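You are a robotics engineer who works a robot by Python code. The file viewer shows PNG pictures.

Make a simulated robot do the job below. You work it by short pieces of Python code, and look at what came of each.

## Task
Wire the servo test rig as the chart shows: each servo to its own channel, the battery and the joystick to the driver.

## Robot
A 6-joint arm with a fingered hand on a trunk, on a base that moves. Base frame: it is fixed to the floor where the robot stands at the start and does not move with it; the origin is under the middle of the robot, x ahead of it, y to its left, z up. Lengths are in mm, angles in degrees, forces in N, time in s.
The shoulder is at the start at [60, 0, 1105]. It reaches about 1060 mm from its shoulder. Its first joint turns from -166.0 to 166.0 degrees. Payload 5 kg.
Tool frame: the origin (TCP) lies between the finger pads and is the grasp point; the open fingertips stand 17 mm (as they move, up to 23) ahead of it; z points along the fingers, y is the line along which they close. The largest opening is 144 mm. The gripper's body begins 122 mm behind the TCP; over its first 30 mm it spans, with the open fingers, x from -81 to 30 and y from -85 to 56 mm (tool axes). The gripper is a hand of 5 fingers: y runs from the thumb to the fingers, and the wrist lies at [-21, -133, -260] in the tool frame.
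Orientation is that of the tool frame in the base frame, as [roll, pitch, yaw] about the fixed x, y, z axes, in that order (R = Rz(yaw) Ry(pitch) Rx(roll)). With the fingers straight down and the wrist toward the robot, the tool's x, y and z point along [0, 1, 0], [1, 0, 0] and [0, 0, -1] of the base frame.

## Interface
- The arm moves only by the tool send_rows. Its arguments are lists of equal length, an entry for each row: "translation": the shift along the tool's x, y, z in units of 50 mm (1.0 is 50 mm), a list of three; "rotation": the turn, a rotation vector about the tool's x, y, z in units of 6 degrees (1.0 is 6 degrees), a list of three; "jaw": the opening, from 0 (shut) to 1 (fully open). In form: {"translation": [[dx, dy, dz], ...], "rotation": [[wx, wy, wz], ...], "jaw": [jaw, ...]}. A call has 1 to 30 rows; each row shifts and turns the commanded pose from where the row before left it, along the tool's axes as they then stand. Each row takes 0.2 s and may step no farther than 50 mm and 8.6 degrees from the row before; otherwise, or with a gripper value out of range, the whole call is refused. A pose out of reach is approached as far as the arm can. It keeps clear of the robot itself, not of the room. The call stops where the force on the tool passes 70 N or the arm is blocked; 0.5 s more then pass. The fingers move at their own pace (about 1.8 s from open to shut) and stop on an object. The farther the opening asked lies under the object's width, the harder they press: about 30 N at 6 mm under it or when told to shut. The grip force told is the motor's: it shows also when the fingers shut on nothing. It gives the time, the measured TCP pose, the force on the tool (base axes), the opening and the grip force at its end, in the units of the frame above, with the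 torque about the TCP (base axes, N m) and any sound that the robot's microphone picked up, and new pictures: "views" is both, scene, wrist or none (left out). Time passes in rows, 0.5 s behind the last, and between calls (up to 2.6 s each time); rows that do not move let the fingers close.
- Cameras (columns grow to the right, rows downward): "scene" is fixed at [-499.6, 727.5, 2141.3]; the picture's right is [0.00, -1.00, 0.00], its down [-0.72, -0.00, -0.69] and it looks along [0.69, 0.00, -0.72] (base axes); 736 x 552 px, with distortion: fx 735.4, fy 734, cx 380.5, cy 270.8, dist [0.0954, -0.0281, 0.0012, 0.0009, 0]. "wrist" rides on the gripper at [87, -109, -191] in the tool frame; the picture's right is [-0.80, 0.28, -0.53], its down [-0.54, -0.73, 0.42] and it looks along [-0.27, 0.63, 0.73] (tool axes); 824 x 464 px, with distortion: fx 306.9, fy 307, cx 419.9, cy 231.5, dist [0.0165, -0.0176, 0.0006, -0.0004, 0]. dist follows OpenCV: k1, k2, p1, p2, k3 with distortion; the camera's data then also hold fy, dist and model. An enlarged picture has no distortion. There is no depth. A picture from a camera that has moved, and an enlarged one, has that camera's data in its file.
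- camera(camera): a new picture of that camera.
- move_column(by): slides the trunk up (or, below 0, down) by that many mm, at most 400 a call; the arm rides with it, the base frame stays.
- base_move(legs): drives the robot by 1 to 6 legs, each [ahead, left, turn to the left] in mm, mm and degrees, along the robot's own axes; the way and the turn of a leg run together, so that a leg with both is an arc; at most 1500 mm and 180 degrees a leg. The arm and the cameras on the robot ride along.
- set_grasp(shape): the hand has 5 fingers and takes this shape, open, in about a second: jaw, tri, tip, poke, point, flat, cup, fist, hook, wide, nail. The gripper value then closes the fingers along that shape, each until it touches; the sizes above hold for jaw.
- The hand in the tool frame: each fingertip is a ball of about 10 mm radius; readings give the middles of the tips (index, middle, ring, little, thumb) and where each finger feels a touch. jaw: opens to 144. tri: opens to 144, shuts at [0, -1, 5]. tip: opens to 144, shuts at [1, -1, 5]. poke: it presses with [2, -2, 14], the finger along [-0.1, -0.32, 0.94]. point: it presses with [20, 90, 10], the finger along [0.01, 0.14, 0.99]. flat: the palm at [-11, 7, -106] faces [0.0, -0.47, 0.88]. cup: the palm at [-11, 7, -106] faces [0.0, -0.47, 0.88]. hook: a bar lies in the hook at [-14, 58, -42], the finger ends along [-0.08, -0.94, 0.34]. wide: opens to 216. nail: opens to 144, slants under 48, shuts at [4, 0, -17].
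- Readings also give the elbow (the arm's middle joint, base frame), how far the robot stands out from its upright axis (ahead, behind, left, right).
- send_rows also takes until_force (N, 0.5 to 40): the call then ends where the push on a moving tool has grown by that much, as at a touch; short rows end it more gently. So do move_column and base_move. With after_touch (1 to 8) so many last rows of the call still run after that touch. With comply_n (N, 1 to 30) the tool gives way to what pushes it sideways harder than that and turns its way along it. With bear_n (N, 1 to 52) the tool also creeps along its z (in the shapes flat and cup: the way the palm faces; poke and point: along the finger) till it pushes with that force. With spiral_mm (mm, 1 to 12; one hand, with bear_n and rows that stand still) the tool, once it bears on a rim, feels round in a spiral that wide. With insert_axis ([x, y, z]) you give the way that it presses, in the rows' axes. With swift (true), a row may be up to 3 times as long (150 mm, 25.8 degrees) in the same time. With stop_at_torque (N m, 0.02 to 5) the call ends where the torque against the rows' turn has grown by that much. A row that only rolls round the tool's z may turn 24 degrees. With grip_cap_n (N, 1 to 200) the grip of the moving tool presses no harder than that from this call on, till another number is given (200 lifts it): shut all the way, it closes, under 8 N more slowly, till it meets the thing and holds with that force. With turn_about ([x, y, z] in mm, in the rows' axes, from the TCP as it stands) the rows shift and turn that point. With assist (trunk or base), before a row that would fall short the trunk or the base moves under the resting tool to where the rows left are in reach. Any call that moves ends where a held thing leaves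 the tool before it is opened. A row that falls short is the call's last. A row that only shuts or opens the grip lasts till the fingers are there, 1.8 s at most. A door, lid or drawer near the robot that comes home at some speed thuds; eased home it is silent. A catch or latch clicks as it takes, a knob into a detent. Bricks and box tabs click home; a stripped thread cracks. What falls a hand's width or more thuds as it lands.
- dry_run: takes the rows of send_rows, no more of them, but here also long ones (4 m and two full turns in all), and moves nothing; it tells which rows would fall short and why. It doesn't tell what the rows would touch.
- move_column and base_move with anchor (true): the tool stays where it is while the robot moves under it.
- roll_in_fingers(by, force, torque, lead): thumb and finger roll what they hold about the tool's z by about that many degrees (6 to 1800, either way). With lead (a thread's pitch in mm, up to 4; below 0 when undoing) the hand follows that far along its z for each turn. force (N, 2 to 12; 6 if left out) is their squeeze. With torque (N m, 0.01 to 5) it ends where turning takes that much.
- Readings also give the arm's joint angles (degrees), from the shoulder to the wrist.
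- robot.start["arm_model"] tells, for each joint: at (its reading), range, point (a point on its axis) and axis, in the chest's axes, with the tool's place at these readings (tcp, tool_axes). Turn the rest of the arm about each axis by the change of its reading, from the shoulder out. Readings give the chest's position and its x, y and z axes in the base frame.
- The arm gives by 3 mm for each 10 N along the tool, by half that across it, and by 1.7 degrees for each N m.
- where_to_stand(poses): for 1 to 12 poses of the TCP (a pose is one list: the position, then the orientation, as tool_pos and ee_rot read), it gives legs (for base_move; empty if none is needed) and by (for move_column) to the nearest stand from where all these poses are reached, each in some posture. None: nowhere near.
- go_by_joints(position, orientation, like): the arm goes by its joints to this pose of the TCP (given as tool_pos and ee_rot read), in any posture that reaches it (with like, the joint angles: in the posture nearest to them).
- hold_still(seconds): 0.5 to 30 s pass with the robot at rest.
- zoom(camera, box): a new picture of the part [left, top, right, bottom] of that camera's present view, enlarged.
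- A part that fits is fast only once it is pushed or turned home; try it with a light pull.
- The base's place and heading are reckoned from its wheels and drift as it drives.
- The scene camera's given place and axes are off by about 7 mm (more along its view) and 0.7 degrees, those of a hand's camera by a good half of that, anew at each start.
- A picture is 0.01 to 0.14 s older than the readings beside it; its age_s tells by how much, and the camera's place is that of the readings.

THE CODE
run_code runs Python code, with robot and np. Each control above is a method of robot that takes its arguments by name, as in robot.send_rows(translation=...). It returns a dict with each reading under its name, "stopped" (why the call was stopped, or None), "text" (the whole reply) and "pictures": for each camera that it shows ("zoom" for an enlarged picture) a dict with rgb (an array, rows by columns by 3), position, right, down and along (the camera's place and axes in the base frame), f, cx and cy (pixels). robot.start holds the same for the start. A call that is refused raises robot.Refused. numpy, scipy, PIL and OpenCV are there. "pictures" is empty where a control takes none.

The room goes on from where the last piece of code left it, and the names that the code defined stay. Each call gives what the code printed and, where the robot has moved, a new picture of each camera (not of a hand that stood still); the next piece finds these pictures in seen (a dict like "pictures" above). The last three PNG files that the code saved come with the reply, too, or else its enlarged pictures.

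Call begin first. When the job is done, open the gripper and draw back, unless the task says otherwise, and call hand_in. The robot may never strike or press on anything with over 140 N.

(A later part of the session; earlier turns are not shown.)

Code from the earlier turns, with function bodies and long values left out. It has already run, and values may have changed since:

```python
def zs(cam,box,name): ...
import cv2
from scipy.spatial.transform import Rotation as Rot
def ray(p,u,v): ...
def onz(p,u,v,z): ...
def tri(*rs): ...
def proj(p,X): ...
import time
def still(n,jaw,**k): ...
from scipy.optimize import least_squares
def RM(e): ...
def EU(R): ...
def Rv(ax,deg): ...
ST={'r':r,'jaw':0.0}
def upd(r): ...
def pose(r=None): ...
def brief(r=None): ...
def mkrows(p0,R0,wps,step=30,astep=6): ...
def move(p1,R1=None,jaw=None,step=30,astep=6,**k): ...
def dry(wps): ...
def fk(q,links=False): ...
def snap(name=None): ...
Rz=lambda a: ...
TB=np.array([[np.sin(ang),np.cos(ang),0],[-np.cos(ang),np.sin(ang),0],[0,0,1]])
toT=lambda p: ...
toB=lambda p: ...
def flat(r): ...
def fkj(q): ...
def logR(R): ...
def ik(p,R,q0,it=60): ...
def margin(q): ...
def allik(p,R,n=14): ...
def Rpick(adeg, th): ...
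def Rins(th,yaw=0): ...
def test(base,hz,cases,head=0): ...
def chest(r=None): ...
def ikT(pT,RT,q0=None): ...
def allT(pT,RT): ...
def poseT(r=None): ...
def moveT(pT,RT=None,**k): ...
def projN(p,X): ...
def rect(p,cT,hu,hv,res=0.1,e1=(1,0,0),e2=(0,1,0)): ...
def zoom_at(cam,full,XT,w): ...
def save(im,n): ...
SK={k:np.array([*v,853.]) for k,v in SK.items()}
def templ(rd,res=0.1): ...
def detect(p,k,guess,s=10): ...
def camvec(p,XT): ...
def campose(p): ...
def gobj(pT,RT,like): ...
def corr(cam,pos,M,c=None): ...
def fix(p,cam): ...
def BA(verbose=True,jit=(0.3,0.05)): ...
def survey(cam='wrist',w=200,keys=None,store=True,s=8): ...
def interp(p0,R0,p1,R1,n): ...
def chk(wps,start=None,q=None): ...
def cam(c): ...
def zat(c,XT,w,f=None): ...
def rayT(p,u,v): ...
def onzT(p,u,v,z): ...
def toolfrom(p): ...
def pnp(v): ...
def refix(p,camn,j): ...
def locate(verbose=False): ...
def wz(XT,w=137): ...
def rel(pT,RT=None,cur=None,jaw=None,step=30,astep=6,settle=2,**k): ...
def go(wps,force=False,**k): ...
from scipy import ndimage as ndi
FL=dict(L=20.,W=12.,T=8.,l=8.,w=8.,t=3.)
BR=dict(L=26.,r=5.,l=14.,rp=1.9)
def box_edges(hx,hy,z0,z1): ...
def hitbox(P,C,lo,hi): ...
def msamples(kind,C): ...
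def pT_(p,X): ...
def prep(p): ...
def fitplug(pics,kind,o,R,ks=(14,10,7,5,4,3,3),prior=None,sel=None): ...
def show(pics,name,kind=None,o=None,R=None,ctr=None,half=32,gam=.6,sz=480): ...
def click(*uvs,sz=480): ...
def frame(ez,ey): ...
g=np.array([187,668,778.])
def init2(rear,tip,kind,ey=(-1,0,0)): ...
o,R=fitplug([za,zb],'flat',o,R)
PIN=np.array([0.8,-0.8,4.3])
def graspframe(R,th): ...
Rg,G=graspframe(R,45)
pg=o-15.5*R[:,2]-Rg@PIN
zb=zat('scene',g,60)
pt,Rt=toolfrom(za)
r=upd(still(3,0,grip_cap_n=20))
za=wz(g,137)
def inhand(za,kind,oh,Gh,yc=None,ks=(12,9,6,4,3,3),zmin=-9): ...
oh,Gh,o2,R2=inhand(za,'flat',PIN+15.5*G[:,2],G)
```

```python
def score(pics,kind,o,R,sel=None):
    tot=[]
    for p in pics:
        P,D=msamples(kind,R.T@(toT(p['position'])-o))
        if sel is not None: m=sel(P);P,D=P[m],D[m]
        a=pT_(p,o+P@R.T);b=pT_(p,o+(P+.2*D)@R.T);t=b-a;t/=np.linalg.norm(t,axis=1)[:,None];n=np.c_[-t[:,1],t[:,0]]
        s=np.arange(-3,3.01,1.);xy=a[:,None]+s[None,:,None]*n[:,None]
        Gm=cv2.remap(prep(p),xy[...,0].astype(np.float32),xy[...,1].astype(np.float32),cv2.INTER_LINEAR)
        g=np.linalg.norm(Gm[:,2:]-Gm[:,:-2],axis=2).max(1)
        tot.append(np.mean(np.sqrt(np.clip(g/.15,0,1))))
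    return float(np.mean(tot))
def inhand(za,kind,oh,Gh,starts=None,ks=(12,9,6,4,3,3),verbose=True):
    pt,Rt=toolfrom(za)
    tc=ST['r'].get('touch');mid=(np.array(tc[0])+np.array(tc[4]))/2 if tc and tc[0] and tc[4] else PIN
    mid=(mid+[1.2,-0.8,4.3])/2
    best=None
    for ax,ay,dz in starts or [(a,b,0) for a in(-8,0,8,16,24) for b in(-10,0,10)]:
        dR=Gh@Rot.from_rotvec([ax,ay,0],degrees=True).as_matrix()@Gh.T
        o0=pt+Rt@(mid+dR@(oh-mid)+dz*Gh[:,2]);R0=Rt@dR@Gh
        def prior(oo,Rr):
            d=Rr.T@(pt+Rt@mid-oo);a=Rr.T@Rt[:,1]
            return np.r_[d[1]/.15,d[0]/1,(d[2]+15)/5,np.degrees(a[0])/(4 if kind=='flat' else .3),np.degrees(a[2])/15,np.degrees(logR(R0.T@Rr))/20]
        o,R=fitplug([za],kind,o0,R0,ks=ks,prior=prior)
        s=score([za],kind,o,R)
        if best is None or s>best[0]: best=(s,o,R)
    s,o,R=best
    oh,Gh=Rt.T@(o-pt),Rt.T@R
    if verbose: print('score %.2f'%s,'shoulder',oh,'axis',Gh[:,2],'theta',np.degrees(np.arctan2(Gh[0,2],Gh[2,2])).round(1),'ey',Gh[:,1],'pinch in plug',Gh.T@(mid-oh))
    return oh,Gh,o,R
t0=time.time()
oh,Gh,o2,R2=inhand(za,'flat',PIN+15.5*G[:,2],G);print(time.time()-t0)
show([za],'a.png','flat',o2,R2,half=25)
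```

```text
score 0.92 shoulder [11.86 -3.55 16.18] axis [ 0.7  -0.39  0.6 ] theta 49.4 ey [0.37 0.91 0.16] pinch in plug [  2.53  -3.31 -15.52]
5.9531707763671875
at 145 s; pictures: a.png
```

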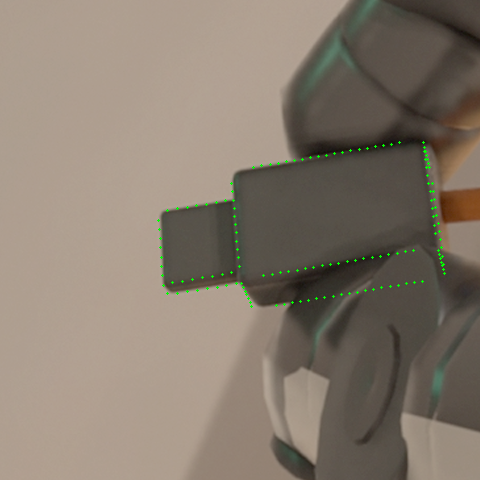

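```python
ST['jaw']=0.16;upd(still(8,0.16))
pics=[wz(g,137)]
ST['jaw']=0
for cap in (1.5,4,8,14,22):
    r=upd(still(3,0,grip_cap_n=cap));print(cap,r['width'],r['gripper_force'],r.get('touch'),r['fingertips'][0],r['fingertips'][4],r['contact_force'])
    pics.append(wz(g,137))
show(pics[:3],'a.png',ctr=o2,half=28,sz=400);show(pics[3:],'b.png',ctr=o2,half=28,sz=400)
```

```text
1.5 7.7 1.7 [[0.9, 2.7, 3.8], None, None, None, [0.8, -9.6, 4.5]] [1.5, 12.3, 5.4] [0.4, -15.7, 3.9] [-0.5, -0.2, 0.6]
4 5.0 4.2 [[0.6, 2.5, 4.6], None, None, None, [1.4, -9.7, 4.3]] [1.4, 11.0, 6.0] [-0.3, -14.6, 4.4] [0.3, 0.2, -0.5]
8 3.9 8.1 [[1.4, 2.8, 5.1], None, None, None, [0.2, -9.2, 4.1]] [1.8, 10.7, 6.7] [0.8, -13.4, 3.7] [0.0, -1.1, -0.2]
14 1.1 5.7 [[2.2, 4.1, 4.5], None, None, None, [2.2, -8.6, 4.4]] [2.7, 11.9, 5.6] [0.8, -13.4, 3.7] [0.3, 0.2, 0.5]
22 2.4 9.7 [[2.3, 3.2, 4.9], None, None, None, [2.4, -8.9, 3.7]] [2.5, 9.9, 6.2] [0.8, -13.4, 3.7] [0.9, 0.7, 0.4]
at 153 s; pictures: scene, wrist, a.png, b.png
```

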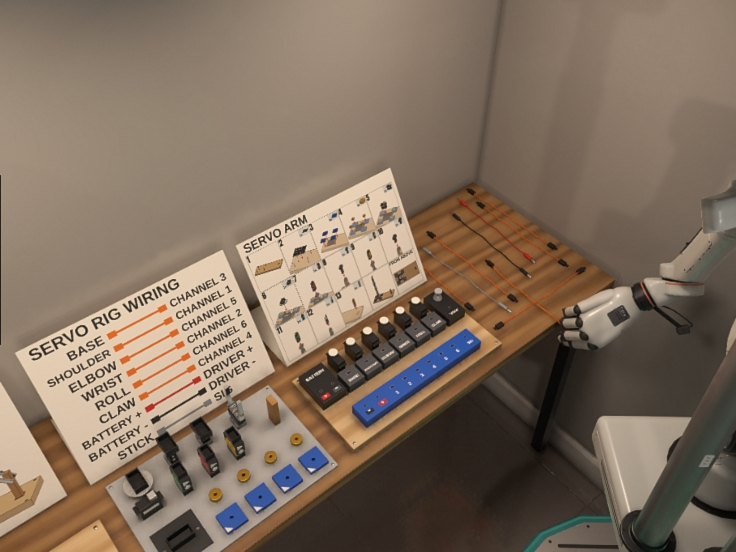

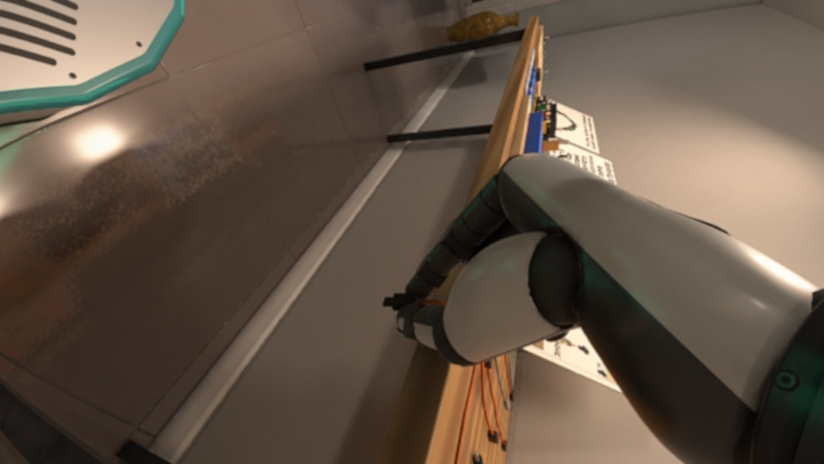

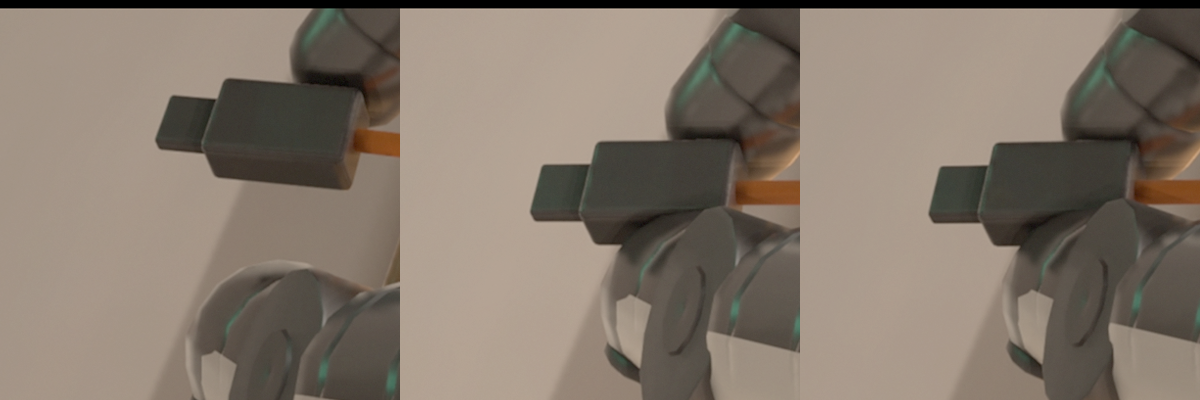

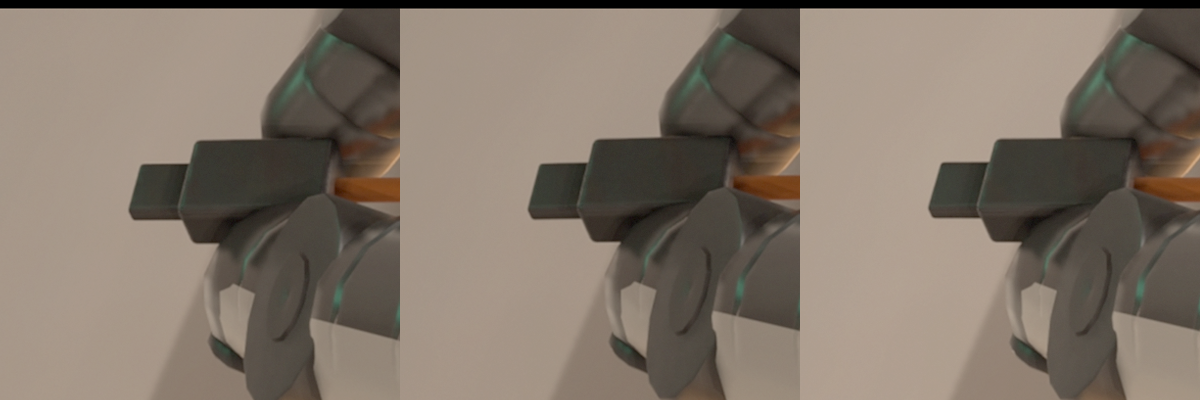

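```python
def fitplug(pics,kind,o,R,ks=(14,10,7,5,4,3,3),prior=None,sel=None,ssd=0.015):
    o=np.array(o,float);R=R.copy();o0,R0=o.copy(),R.copy();S=1.
    for k in ks:
        dat=[]
        for p in pics:
            P,D=msamples(kind,R.T@(toT(p['position'])-o))
            if sel is not None: m=sel(P);P,D=P[m],D[m]
            a=pT_(p,o+S*P@R.T);b=pT_(p,o+(S*P+.2*D)@R.T);t=b-a;t/=np.linalg.norm(t,axis=1)[:,None];n=np.c_[-t[:,1],t[:,0]]
            sc_=p['f']/np.linalg.norm(toT(p['position'])-o);kk=max(2,k*sc_/6)
            s=np.arange(-kk-1,kk+1.01,.5);G=0
            for dt in(-2,0,2):
                xy=a[:,None]+s[None,:,None]*n[:,None]+dt*t[:,None]
                G=G+cv2.remap(prep(p),xy[...,0].astype(np.float32),xy[...,1].astype(np.float32),cv2.INTER_LINEAR)/3
            g=np.linalg.norm(G[:,4:]-G[:,:-4],axis=2);s=s[2:-2]
            i=(g*np.exp(-.5*(s/(kk*.9))**2)).argmax(1);gm=g[np.arange(len(g)),i]
            dat.append((p,P,a+n*s[i][:,None],n,np.clip(gm/.06,0,1)*(gm>.012),sc_))
        fs=1.0 if k<6 else 2
        def res(x):
            Rr=R@Rot.from_rotvec(x[3:6]/15).as_matrix();oo=o+x[:3];Ss=S+x[6]/15
            e=np.concatenate([(((pT_(p,oo+Ss*P@Rr.T)-q)*n).sum(1)/sc_*w)/.2 for p,P,q,n,w,sc_ in dat])
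            e=np.sign(e)*fs*np.sqrt(np.log1p((e/fs)**2))
            pr=np.r_[(oo-o0)/6,np.degrees(logR(R0.T@Rr))/25] if prior is None else prior(oo,Rr)
            return np.r_[e,pr,(Ss-1)/ssd]
        x=least_squares(res,np.zeros(7),method='lm').x
        R=R@Rot.from_rotvec(x[3:6]/15).as_matrix();o=o+x[:3];S+=x[6]/15
    ST['S']=S
    return o,R
def inhand(za,kind,oh,Gh,starts=None,ks=(12,9,6,4,3,3),verbose=True,tc=None,extra=[]):
    pt,Rt=toolfrom(za)
    tc=tc or ST['r'].get('touch');mid=(np.array(tc[0])+np.array(tc[4]))/2 if tc and tc[0] and tc[4] else np.array([1.2,-2.5,4.3])
    best=None
    for ax,ay,dz in starts or [(a,b,0) for a in(-8,0,8,16) for b in(-10,0,10)]:
        dR=Gh@Rot.from_rotvec([ax,ay,0],degrees=True).as_matrix()@Gh.T
        o0=pt+Rt@(mid+dR@(oh-mid)+dz*Gh[:,2]);R0=Rt@dR@Gh
        def prior(oo,Rr):
            d=Rr.T@(pt+Rt@mid-oo);a=Rr.T@Rt[:,1]
            return np.r_[d[1]/.4,d[0]/3,(d[2]+15)/5,np.degrees(a[0])/(10 if kind=='flat' else .3),np.degrees(a[2])/15,np.degrees(logR(R0.T@Rr))/20]
        o,R=fitplug([za]+extra,kind,o0,R0,ks=ks,prior=prior)
        s=score([za]+extra,kind,o,R*ST['S'])
        if best is None or s>best[0]: best=(s,o,R,ST['S'])
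    s,o,R,S=best
    oh,Gh=Rt.T@(o-pt),Rt.T@R
    if verbose: print('score %.2f scale %.3f'%(s,S),'shoulder',oh,'axis',Gh[:,2],'theta',np.degrees(np.arctan2(Gh[0,2],Gh[2,2])).round(1),'ey',Gh[:,1],'pinch in plug',Gh.T@(mid-oh))
    return oh,Gh,o,R
oh,Gh,o2,R2=inhand(pics[-1],'flat',PIN+[0,-2.5,0]+15.5*G[:,2],G)
show([pics[-1]],'a.png','flat',o2,R2,half=25)
for i in (0,4): print('tip',Gh.T@(np.array(ST['r']['fingertips'][i])-oh),'touch',Gh.T@(np.array(ST['r']['touch'][i])-oh))
pt,Rt=toolfrom(pics[0]);o3,R3=fitplug([pics[0]],'flat',o2+Rt@[0,8,0],R,ks=(25,18,12,8,5,3,3),ssd=.001);print('open: tip centre in plug',R3.T@(pt+Rt@PIN-o3),R3.T@Rt[:,1])
show([pics[0]],'b.png','flat',o3,R3,half=25)
```

```text
score 0.83 scale 0.995 shoulder [15.09 -5.74 11.14] axis [ 0.72 -0.21  0.66] theta 47.3 ey [0.15 0.98 0.15] pinch in plug [ -3.63  -0.14 -14.29]
tip [ -4.77  12.63 -15.66] touch [ -4.03   5.86 -15.23]
tip [ -4.37 -10.76 -13.54] touch [ -3.23  -6.13 -13.36]
open: tip centre in plug [-17.29  -6.73  -6.64] [-0.45  0.89  0.05]
at 153 s; pictures: a.png, b.png
```

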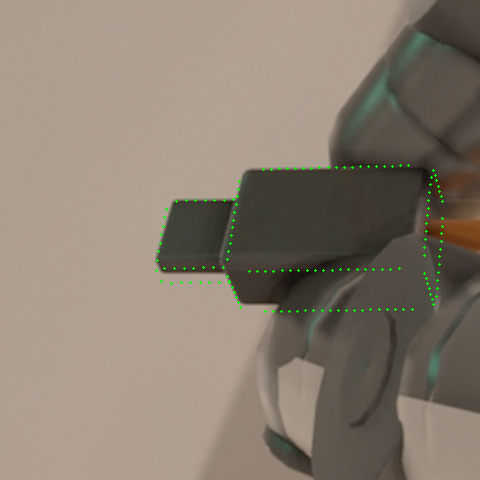

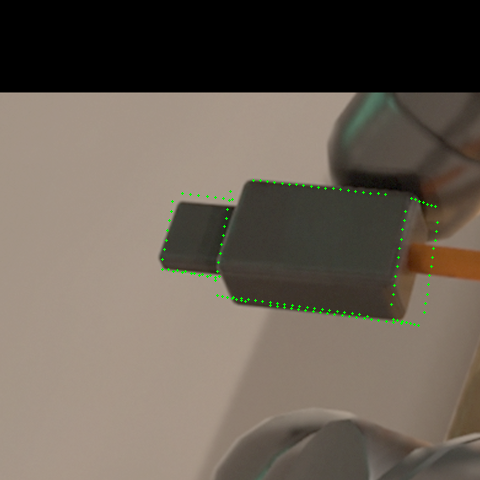

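```python
def tens(p,sig):
    key='J%g'%sig
    if key not in p:
        lg=prep(p);gx=np.gradient(lg,axis=1);gy=np.gradient(lg,axis=0)
        Jm=np.dstack([(gx*gx).sum(2),(gx*gy).sum(2),(gy*gy).sum(2)]);m=np.sqrt(Jm[...,0]+Jm[...,2])+1e-6
        w=np.clip((m-.004)/.05,0,1)**.6
        Jm=Jm/(m*m)[...,None]*w[...,None]
        p[key]=(ndi.gaussian_filter(Jm,(sig,sig,0)) if sig else Jm).astype(np.float32)
    return p[key]
def cem(pics,kind,o,R,sp=(4,4,4),sr=(12,12,15),N=2500,its=16,pen=None,ctr=-8,seed=0,sel=None):
    rg=np.random.default_rng(seed);mu=np.zeros(6);C=np.diag(np.r_[sp,sr].astype(float)**2);C0=np.r_[sp,sr].astype(float)
    c0=o+R[:,2]*ctr
    def poses(X):
        Rs=R[None]@Rot.from_rotvec(X[:,3:],degrees=True).as_matrix();return c0+X[:,:3]-Rs[:,:,2]*ctr,Rs
    for it in range(its):
        X=rg.multivariate_normal(mu,C,N);os,Rs=poses(X);om,Rm=poses(mu[None]);S=np.zeros(N)
        for p in pics:
            Cc=toT(p['position']);P,D=msamples(kind,Rm[0].T@(Cc-om[0]))
            if sel is not None: m=sel(P);P,D=P[m],D[m]
            M=TB.T@np.c_[p['right'],p['down'],p['along']]
            A=(os[:,None]+np.einsum('nij,mj->nmi',Rs,P)-Cc)@M;Dd=np.einsum('nij,mj->nmi',Rs,D)@M
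            x=A[...,0]/A[...,2];y=A[...,1]/A[...,2];tx=Dd[...,0]-x*Dd[...,2];ty=Dd[...,1]-y*Dd[...,2];nn=tx*tx+ty*ty+1e-9
            sc_=p['f']/np.linalg.norm(Cc-o);sig=[8,8,6,6,4,4,3,3,2,2,1,1,1,1,1,1][min(it*16//its,15)]*(1 if sc_>5 else .5)
            Jm=cv2.remap(tens(p,sig),(p['f']*x+p['cx']).astype(np.float32),(p['f']*y+p['cy']).astype(np.float32),cv2.INTER_LINEAR)
            e=(Jm[...,0]*(ty*ty-tx*tx)+Jm[...,2]*(tx*tx-ty*ty)-4*Jm[...,1]*tx*ty)/nn
            S+=np.maximum(e,0).mean(1)*max(1,sig/2.5)/len(pics)
        S-=.002*((X/C0)**2).sum(1)
        if pen is not None: S-=.004*pen(os,Rs)
        el=X[np.argsort(-S)[:N//25]];mu=el.mean(0);C=.75*np.cov(el.T)*1.3+.25*C
    os,Rs=poses(mu[None]);return os[0],Rs[0],float(S.max())
def search(pics,kind,o,R,n=3,prior=None,ssd=.004,**k):
    best=None
    for sd in range(n):
        o1,R1,s=cem(pics,kind,o,R,seed=sd,**k)
        o1,R1=fitplug(pics,kind,o1,R1,ks=(3,2,2),prior=prior,ssd=ssd,sel=k.get('sel'));s=score(pics,kind,o1,R1*ST['S'],k.get('sel'))
        if best is None or s>best[2]: best=(o1,R1,s)
    return best
t0=time.time()
o3,R3,s=search([pics[-1]],'flat',o2,R2);print(s,time.time()-t0)
pt,Rt=toolfrom(pics[-1]);print(Rt.T@R3)
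for i in (0,4): print('tip',R3.T@(pt+Rt@np.array(ST['r']['fingertips'][i])-o3),'touch',R3.T@(pt+Rt@np.array(ST['r']['touch'][i])-o3))
show([pics[-1]],'a.png','flat',o3,R3,half=25)
ST['jaw']=0.2;upd(still(4,0.2))
ST['cur']=toolfrom(za);go([([195,620,825],Rins(45))],step=12,astep=3);upd(robot.hold_still(seconds=1.5))
za=wz(g,137);zb=zat('scene',g,60)
o,R,s=search([za,zb],'flat',o3,frame([0,0,-1],[-1,0,0]),sp=(6,6,5));print(o,s,'\n',R)
show([za,zb],'b.png','flat',o,R,ctr=g)
```

```text
0.8393293619155884 10.420990943908691
[[ 0.68  0.03  0.73]
 [ 0.19  0.96 -0.21]
 [-0.71  0.28  0.65]]
tip [  0.72  10.28 -16.71] touch [  0.26   3.48 -16.29]
tip [ -3.01 -12.82 -14.66] touch [ -1.08  -8.46 -14.44]
[177.31 657.88 769.26] 0.95283043384552 
 [[ 0.06 -1.    0.02]
 [-1.   -0.06 -0.02]
 [ 0.02 -0.01 -1.  ]]
at 158 s; pictures: scene, wrist, a.png, b.png
```

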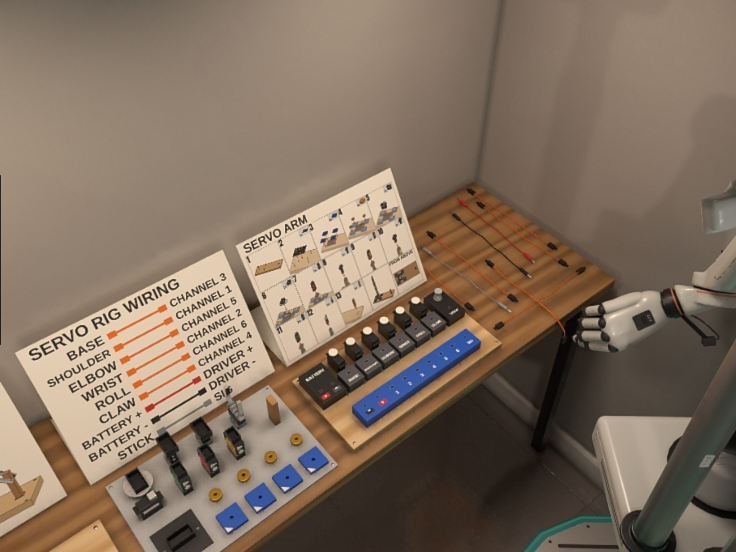

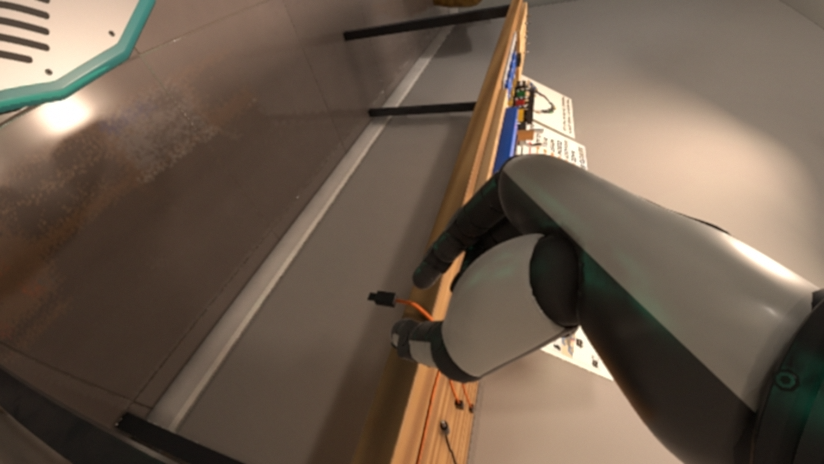

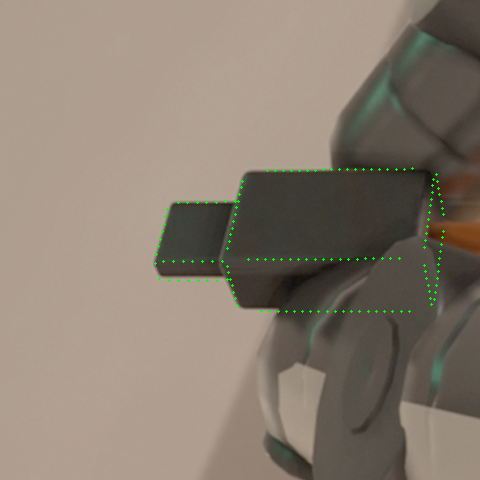

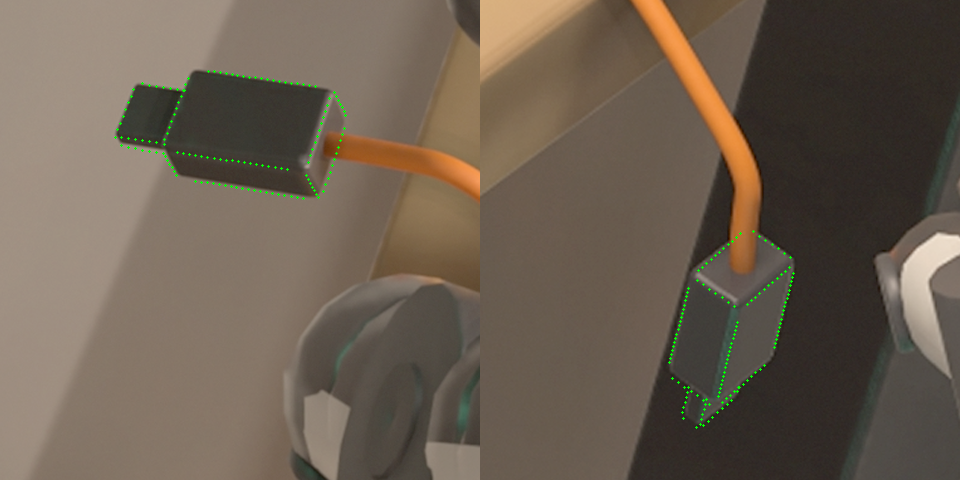

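```python
def dimfit(pics,kind,o,R,D,steps):
    for rep in range(2):
        for k,d in steps.items():
            v0=D[k];res=[]
            for v in v0+d*np.arange(-3,4):
                D[k]=v;o1,R1=fitplug(pics,kind,o,R,ks=(2,2),ssd=1e-4);res.append((score2(pics,kind,o1,R1),v))
            D[k]=float(max(res)[1]);o,R=fitplug(pics,kind,o,R,ks=(2,2),ssd=1e-4)
        print(D,max(res)[0])
    return o,R
def score2(pics,kind,o,R):
    tot=[]
    for p in pics:
        P,D=msamples(kind,R.T@(toT(p['position'])-o))
        a=pT_(p,o+P@R.T);b=pT_(p,o+(P+.2*D)@R.T);t=b-a;t/=np.linalg.norm(t,axis=1)[:,None];n=np.c_[-t[:,1],t[:,0]]
        s=np.array([-1,1.]);xy=a[:,None]+s[None,:,None]*n[:,None]
        Gm=cv2.remap(prep(p),xy[...,0].astype(np.float32),xy[...,1].astype(np.float32),cv2.INTER_LINEAR)
        tot.append(np.mean(np.sqrt(np.linalg.norm(Gm[:,1]-Gm[:,0],axis=1))))
    return float(np.mean(tot))
o,R=dimfit([za,zb],'flat',o,R,FL,dict(L=.15,W=.15,T=.15,l=.15,w=.15,t=.15));print(o,R)
show([za,zb],'a.png','flat',o,R,half=25)
PIN=np.array([1.2,-2.3,4.4])
Rg,G=graspframe(R,45);pg=o-15*R[:,2]-Rg@PIN
ST['cur']=toolfrom(za)
go([(pg+[0,-28,0],Rg)],jaw=0.15,step=12,astep=3)
go([(pg,Rg)],step=5,settle=4)
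za=wz(o,137);pt,Rt=toolfrom(za);print(pt,poseT()[0],pg)
o2,R2,s=search([za],'flat',o,R,n=1,sp=(2,2,2),sr=(3,3,3));print('pinch point in plug frame',R2.T@(pt+Rt@PIN-o2),R.T@(pt+Rt@PIN-o),s)
show([za],'b.png','flat',o2,R2,half=25)
```

```text
{'L': 19.55, 'W': 11.7, 'T': 8.3, 'l': 8.15, 'w': 7.55, 't': 2.85} 0.5380834341049194
{'L': 19.25, 'W': 11.549999999999999, 'T': 8.3, 'l': 8.15, 'w': 7.3999999999999995, 't': 3.15} 0.5551620721817017
[177.26 657.87 769.67] [[ 0.07 -1.    0.01]
 [-1.   -0.07 -0.03]
 [ 0.03 -0.01 -1.  ]]
[174.25 654.23 789.55] [175.37 655.58 790.  ] [174.88 656.05 788.67]
pinch point in plug frame [  3.91  -2.15 -16.55] [  1.81   0.75 -15.83] 0.9148781299591064
at 161 s; pictures: scene, wrist, a.png, b.png
```

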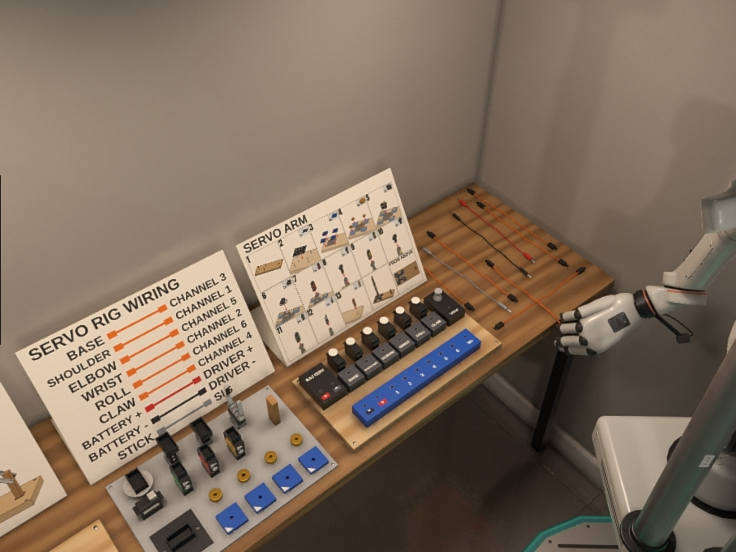

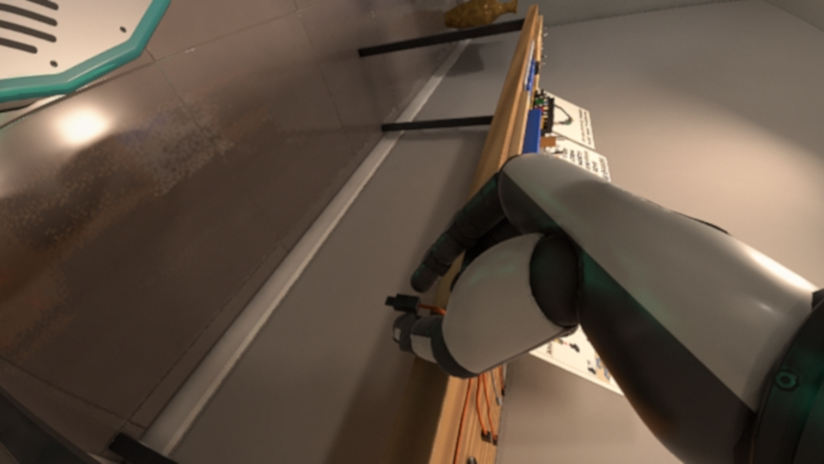

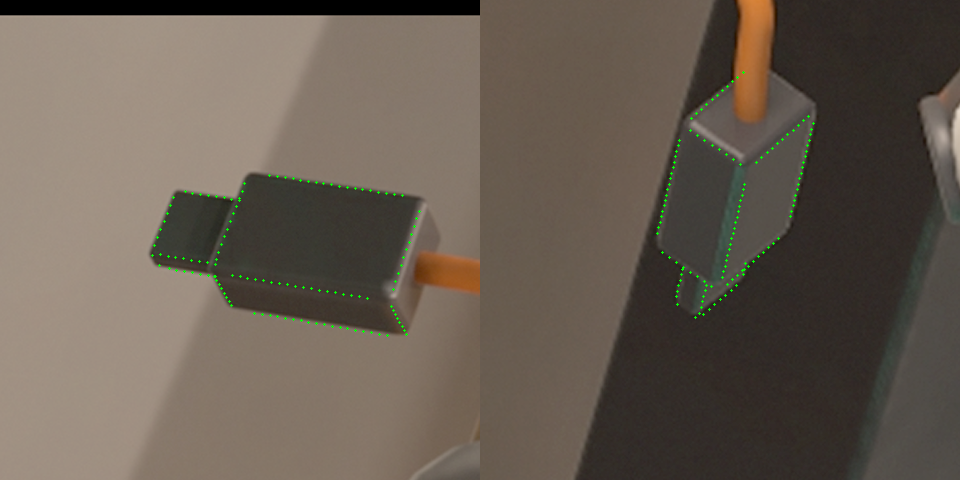

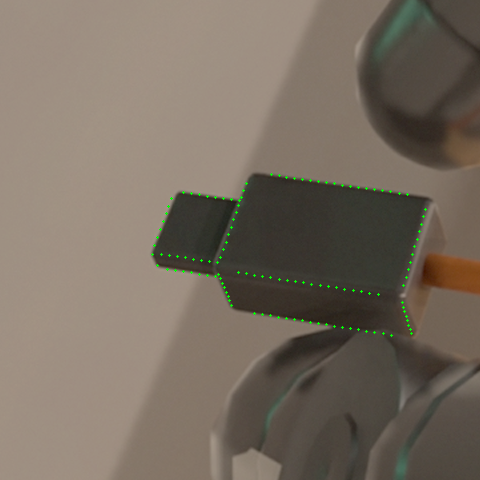

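```python
FL.update(L=20.,W=12.,T=8.,l=8.,w=8.,t=2.8)
def msamples(kind,C):
    P=[];D=[]
    if kind=='flat':
        f=FL
        for E,skip in((box_edges(f['T']/2-.28,f['W']/2-.28,-f['L']+.28,-.28),False),(box_edges(f['t']/2-.2,f['w']/2-.2,0,f['l']-.2),True)):
            for a,b,n1,n2 in E:
                if skip and n2[2]<0: continue
                if n1@(C-a)<0 and n2@(C-a)<0: continue
                L=np.linalg.norm(b-a)
                for t in np.linspace(.12,.88,max(2,int(L/1.0))): P.append(a+(b-a)*t);D.append((b-a)/L)
        P=np.array(P);D=np.array(D)
        m=hitbox(P,C,np.array([-3.6,-5.6,-19.6]),np.array([3.6,5.6,-.4]))|hitbox(P,C,np.array([-1.1,-3.7,0]),np.array([1.1,3.7,7.7]))
        return P[~m],D[~m]
    f=BR;h=np.array([C[0],C[1],0]);h/=np.linalg.norm(h);s=np.array([-h[1],h[0],0]);ez=np.array([0,0,1.])
    for r,z0,z1 in((f['r'],-f['L']+1,-1),(f['rp'],.5,f['l']-1.2)):
        for sg in(-1,1):
            for z in np.arange(z0,z1,1.): P.append(sg*r*s+z*ez);D.append(ez)
    for r,z,nz in((f['r']-.2,0,1),(f['rp']-.4,f['l']-.3,1)):
        for a in np.arange(0,6.28,.7/r):
            n=np.cos(a)*h+np.sin(a)*s
            if np.cos(a)>0 or nz*(C[2]-z)>0: P.append(r*n+z*ez);D.append(np.cross(ez,n))
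    P=np.array(P);D=np.array(D)
    m=hitbox(P,C,np.array([-3.8,-3.8,-f['L']+.4]),np.array([3.8,3.8,-.4]))
    return P[~m],D[~m]
def closefit(za,kind,o,R):
    d=o-toT(za['position']);d/=np.linalg.norm(d)
    pr=lambda oo,Rr:np.r_[(oo-o)@d/.3,(oo-o)/4,np.degrees(logR(R.T@Rr))/4]
    return search([za],kind,o,R,n=1,sp=(2,2,2),sr=(3,3,3),prior=pr,ssd=.01)
o2,R2,s=closefit(za,'flat',o,R);print('pinch point in plug frame',R2.T@(pt+Rt@PIN-o2),s,ST['S'])
pg=o2-15*R2[:,2]-Rt@PIN
rel(pg,Rt,cur=(pt,Rt),settle=3)
pics=[wz(o,137)]
ST['jaw']=0
for cap in (1.5,5,12,22):
    r=upd(still(3,0,grip_cap_n=cap));print(cap,r['width'],r['gripper_force'],r.get('touch'),r['fingertips'][0],r['fingertips'][4])
    pics.append(wz(o,137))
show([pics[0],pics[1],pics[-1]],'a.png',ctr=o2,half=28,sz=400)
def inhand(za,kind,oh,Gh,n=2,verbose=True,extra=[],sp=(2.5,2.5,2.5),sr=(10,10,10)):
    pt,Rt=toolfrom(za)
    tc=ST['r'].get('touch');mid=(np.array(tc[0])+np.array(tc[4]))/2 if tc and tc[0] and tc[4] else PIN
    m=pt+Rt@mid
    def prior(oo,Rr):
        d=Rr.T@(m-oo);a=Rr.T@Rt[:,1]
        return np.r_[d[1]/.5,d[0]/3,(d[2]+15)/5,np.degrees(a[0])/(15 if kind=='flat' else .3),np.degrees(a[2])/20]
    pen=lambda os,Rs:(np.einsum('ni,ni->n',m-os,Rs[:,:,1])/1.)**2
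    o,R,s=search([za]+extra,kind,pt+Rt@oh,Rt@Gh,n=n,prior=prior,pen=pen,sp=sp,sr=sr,ssd=.006)
    oh,Gh=Rt.T@(o-pt),Rt.T@R
    if verbose: print('score %.2f scale %.3f'%(s,ST['S']),'shoulder',oh,'axis',Gh[:,2],'theta',np.degrees(np.arctan2(Gh[0,2],Gh[2,2])).round(1),'ey',Gh[:,1],'pinch in plug',Gh.T@(mid-oh))
    return oh,Gh,o,R
oh,Gh,o3,R3=inhand(pics[-1],'flat',PIN+15*G[:,2],G)
show([pics[-1]],'b.png','flat',o3,R3,half=25)
```

```text
pinch point in plug frame [  1.11  -0.75 -16.08] 0.9150960445404053 0.9942458062537963
1.5 11.0 1.7 [[0.7, 5.8, 5.5], None, None, None, [0.2, -6.4, 4.4]] [1.1, 14.0, 5.8] [1.2, -16.1, 4.3]
5 8.1 4.9 [[1.5, 8.0, 5.4], None, None, None, [0.0, -4.9, 4.1]] [1.9, 13.4, 5.8] [-0.1, -14.7, 4.4]
12 9.4 12.4 [[2.3, 5.8, 4.0], None, None, None, [1.0, -7.2, 3.8]] [2.2, 12.4, 4.6] [0.3, -13.5, 4.2]
22 8.9 21.5 [[0.9, 6.6, 5.3], None, None, None, [0.1, -4.9, 4.0]] [0.1, 13.0, 4.4] [-0.5, -12.7, 4.1]
score 0.83 scale 1.001 shoulder [11.84  0.86 13.38] axis [ 0.71 -0.02  0.71] theta 44.9 ey [-0.08  0.99  0.11] pinch in plug [ -1.9   -0.05 -14.18]
at 166 s; pictures: scene, wrist, a.png, b.png
```

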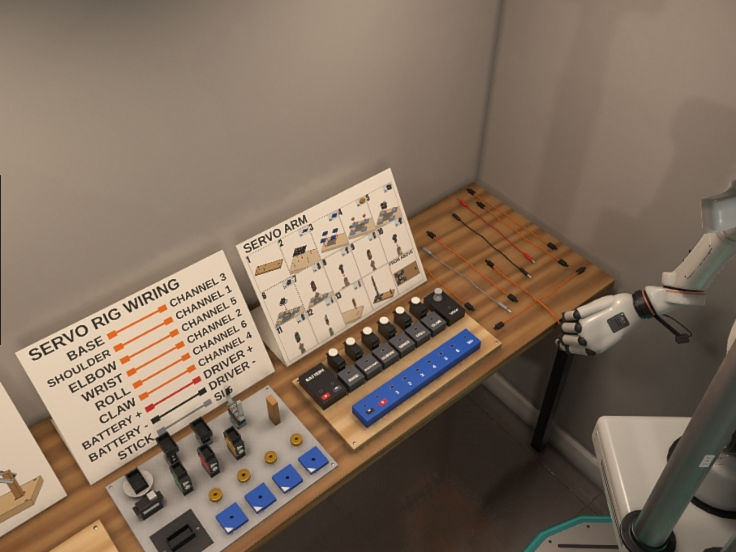

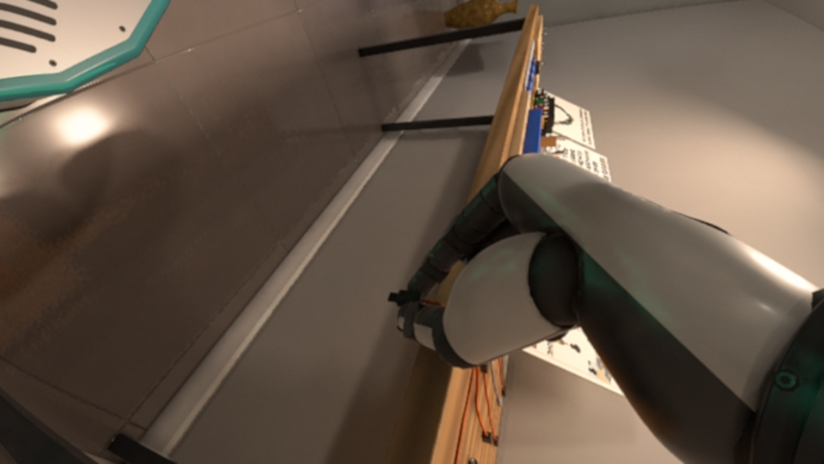

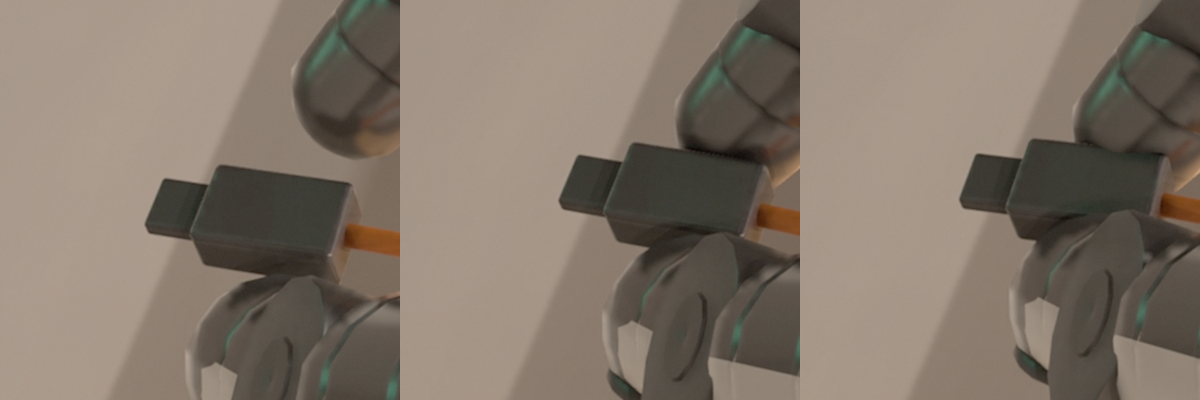

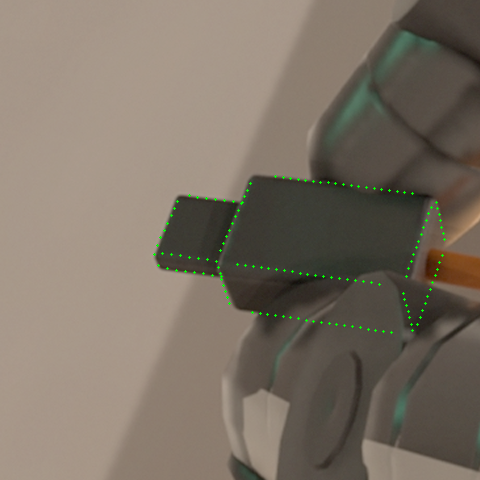

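```python
ST['cur']=None;HOLD=dict(kind='flat',oh=oh,Gh=Gh)
wps=[([178,645,840],Rins(40)),([182,690,930],Rins(30)),([185,770,1040],Rins(25)),([185,850,1130],Rins(25)),([150,800,1160],Rins(25)),([0,640,1160],Rins(25)),([-125,625,1150],Rins(25)),([-125,625,1000],Rins(20)),([-125,640,930],Rins(20))]
for i in range(len(wps)): print(i,chk(wps[:i+1]))
go(wps[:5],step=12,astep=3,settle=0,until_force=5) 
upd(still(2,0));brief();print(ST['r'].get('touch'))
save(zat('scene',[150,830,980],190)['rgb'],'a.png')
```

```text
0 {'ok': True, 'margin': 16, 'jump': 6, 'err': np.float64(0.0), 'umax': 313, 'q6min': 68, 'q': array([  6.,  24.,   0., 131., -93., -68.,  -7.])}
1 {'ok': True, 'margin': 16, 'jump': 7, 'err': np.float64(0.0), 'umax': 315, 'q6min': 68, 'q': array([  -2.,   17.,    0.,  119., -105.,  -74.,   28.])}
2 {'ok': True, 'margin': 16, 'jump': 7, 'err': np.float64(0.0), 'umax': 318, 'q6min': 68, 'q': array([  -8.,   19.,    0.,   97., -109.,  -87.,   58.])}
3 {'ok': True, 'margin': 16, 'jump': 7, 'err': np.float64(0.0), 'umax': 318, 'q6min': 68, 'q': array([ -12.,   27.,    0.,   72., -106.,  -99.,   77.])}
4 {'ok': True, 'margin': 16, 'jump': 7, 'err': np.float64(0.0), 'umax': 318, 'q6min': 68, 'q': array([ -13.,   16.,    0.,   83., -106.,  -98.,   77.])}
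5 {'ok': True, 'margin': 16, 'jump': 7, 'err': np.float64(0.0), 'umax': 318, 'q6min': 68, 'q': array([ -23.,  -17.,    0.,  120., -110.,  -86.,   78.])}
6 {'ok': True, 'margin': 16, 'jump': 7, 'err': np.float64(0.0), 'umax': 318, 'q6min': 67, 'q': array([ -45.,  -22.,    0.,  125., -119.,  -67.,   88.])}
7 {'ok': True, 'margin': 12, 'jump': 7, 'err': np.float64(0.0), 'umax': 318, 'q6min': 53, 'q': array([ -44.,   -9.,    0.,  135., -112.,  -53.,   66.])}
8 {'ok': True, 'margin': 10, 'jump': 7, 'err': np.float64(0.0), 'umax': 318, 'q6min': 46, 'q': array([ -44.,    1.,    0.,  137., -103.,  -46.,   49.])}
t 188.6 pos [712.9, 392.9, 1160.4] rot [-179.9, 24.8, -140.5] F [-0.3, -0.1, 0.1] w 8.3 g 22.5 q [-12.7, 16.0, 0.0, 83.2, -106.1, -98.0, 77.6] stop None
[[1.0, 7.1, 4.8], None, None, None, [1.0, -4.6, 4.2]]
at 189 s; pictures: scene, wrist, a.png
```

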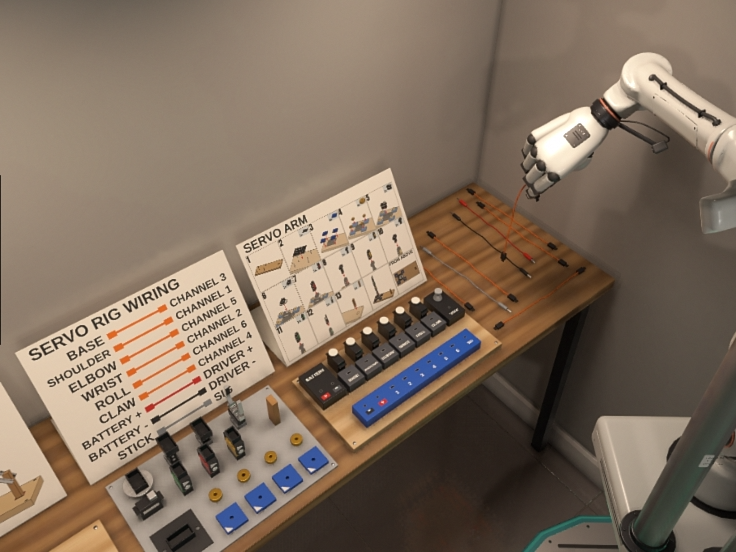

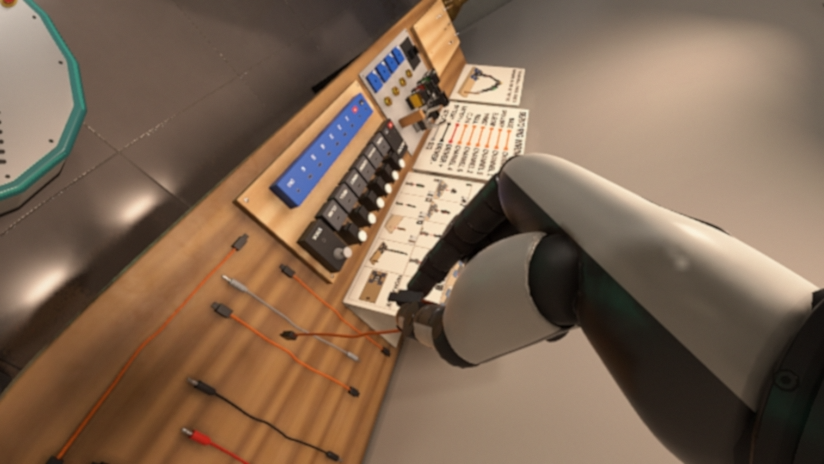

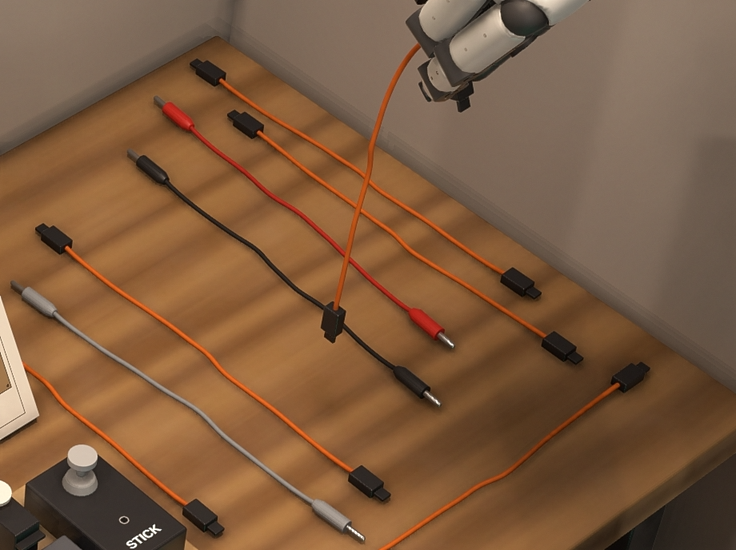

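```python
wps=[([0,640,1160],Rins(20)),([-125,600,1150],Rins(20)),([-125,600,1020],Rins(15))]
print(go(wps,step=14,astep=3,settle=0));upd(robot.hold_still(seconds=1.5));brief()
p,R=locate(True)
o=p+R@HOLD['oh']
za=wz(o,137);zb=zat('scene',o,60)
oh1,Gh1,o1,R1=inhand(za,'flat',HOLD['oh'],HOLD['Gh'],sp=(1,1,1),sr=(4,4,4),n=1)
show([za,zb],'a.png','flat',o1,R1,half=25)
save(zat('scene',[-125,660,890],190)['rgb'],'b.png')
```

```text
{'ok': True, 'margin': 13, 'jump': 5, 'err': np.float64(0.0), 'umax': 268, 'q6min': 60, 'q': array([ -45.,  -13.,    0.,  134., -116.,  -60.,   77.])}
t 200.7 pos [383.6, 478.5, 1019.1] rot [-179.9, 14.9, -140.5] F [0.0, 0.6, -0.6] w 8.1 g 22.0 q [-44.3, -12.1, 0.0, 133.9, -115.7, -60.3, 76.9] stop None
locate 7 [-126.24  600.69 1018.29] reading [-126.27  600.14 1019.1 ]
score 0.83 scale 1.001 shoulder [14.68  0.41 12.71] axis [ 0.77 -0.06  0.64] theta 50.3 ey [-0.04  0.99  0.14] pinch in plug [ -1.     0.01 -14.13]
at 201 s; pictures: scene, wrist, a.png, b.png
```

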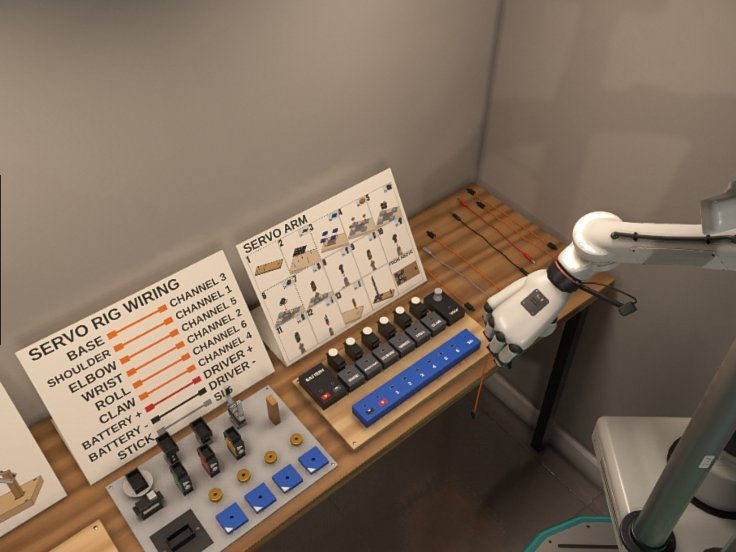

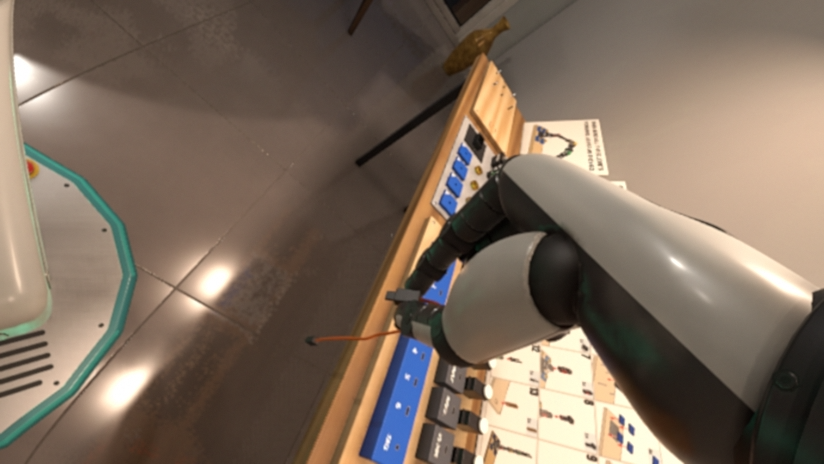

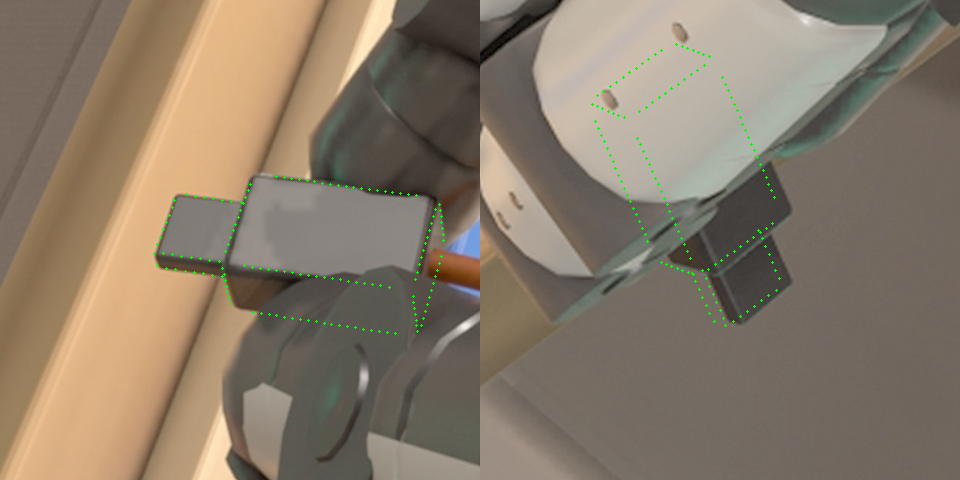

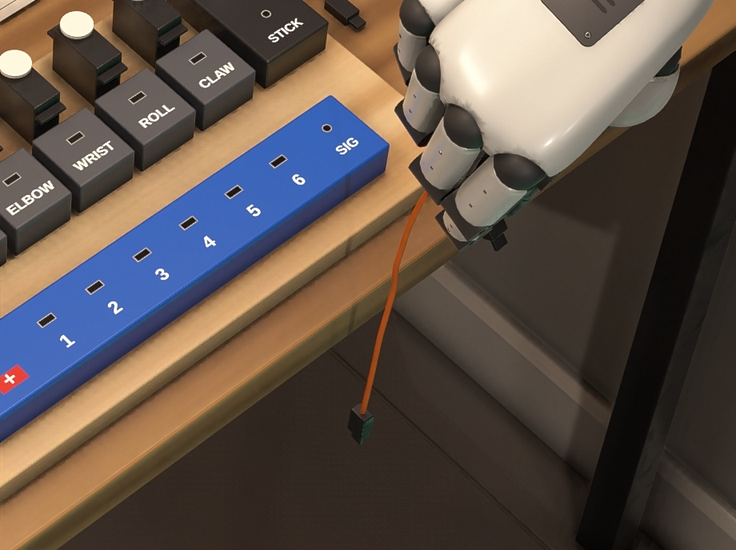

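```python
_ms=msamples
ZM={'scene':-99}
def msamples(kind,C):
    P,D=_ms(kind,C)
    if np.linalg.norm(C)>1000: m=P[:,2]>ZM['scene'];P,D=P[m],D[m]
    return P,D
ZM['scene']=-4
oh1,Gh1,o1,R1=inhand(za,'flat',oh1,Gh1,sp=(1,1,1),sr=(4,4,4),n=2,extra=[zb])
show([za,zb],'a.png','flat',o1,R1,half=25)
ZM['scene']=-99
HOLD.update(oh=oh1,Gh=Gh1)
YAW=np.degrees(np.arctan2(SK['SIG'][1]-SK['D-'][1],SK['SIG'][0]-SK['D-'][0]));print(YAW)
def plugto(sock,h,yaw=0,d=(0,0)):
    Rp=Rz(YAW+yaw)@frame([0,0,-1],[-1,0,0]);Rt=Rp@HOLD['Gh'].T
    L=FL['l'] if HOLD['kind']=='flat' else BR['l']
    return SK[sock]+[d[0],d[1],h+L]-Rt@HOLD['oh'],Rt
pt,Rt=plugto('6',25)
wps=[([-130,615,950],Rins(20)),([-130,680,935],Rins(30)),(pt+[-20,-20,8],Rt),(pt,Rt)]
for i in range(len(wps)): print(i,chk(wps[:i+1]))
print(pt,Rt)
```

```text
score 0.91 scale 0.991 shoulder [15.28 -0.15 11.72] axis [ 0.78 -0.08  0.62] theta 51.6 ey [-0.    0.99  0.14] pinch in plug [ -1.79   0.35 -14.04]
0.17185837681455216
0 {'ok': True, 'margin': 7, 'jump': 9, 'err': np.float64(0.0001), 'umax': 39, 'q6min': 47, 'q': array([ -45.,   -5.,    0.,  140., -106.,  -47.,   54.])}
1 {'ok': True, 'margin': 7, 'jump': 9, 'err': np.float64(0.0001), 'umax': 39, 'q6min': 40, 'q': array([-45.,   2.,   0., 137., -90., -40.,  29.])}
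2 {'ok': True, 'margin': 7, 'jump': 11, 'err': np.float64(0.0001), 'umax': 56, 'q6min': 40, 'q': array([-36.,  14.,   0., 138., -55., -59., -15.])}
3 {'ok': True, 'margin': 7, 'jump': 11, 'err': np.float64(0.0001), 'umax': 76, 'q6min': 40, 'q': array([-33.,  18.,   0., 134., -58., -61., -14.])}
[-92.35 765.09 917.69] [[ 0.   -0.99 -0.14]
 [-0.63 -0.11  0.77]
 [-0.78  0.08 -0.62]]
at 201 s; pictures: a.png
```

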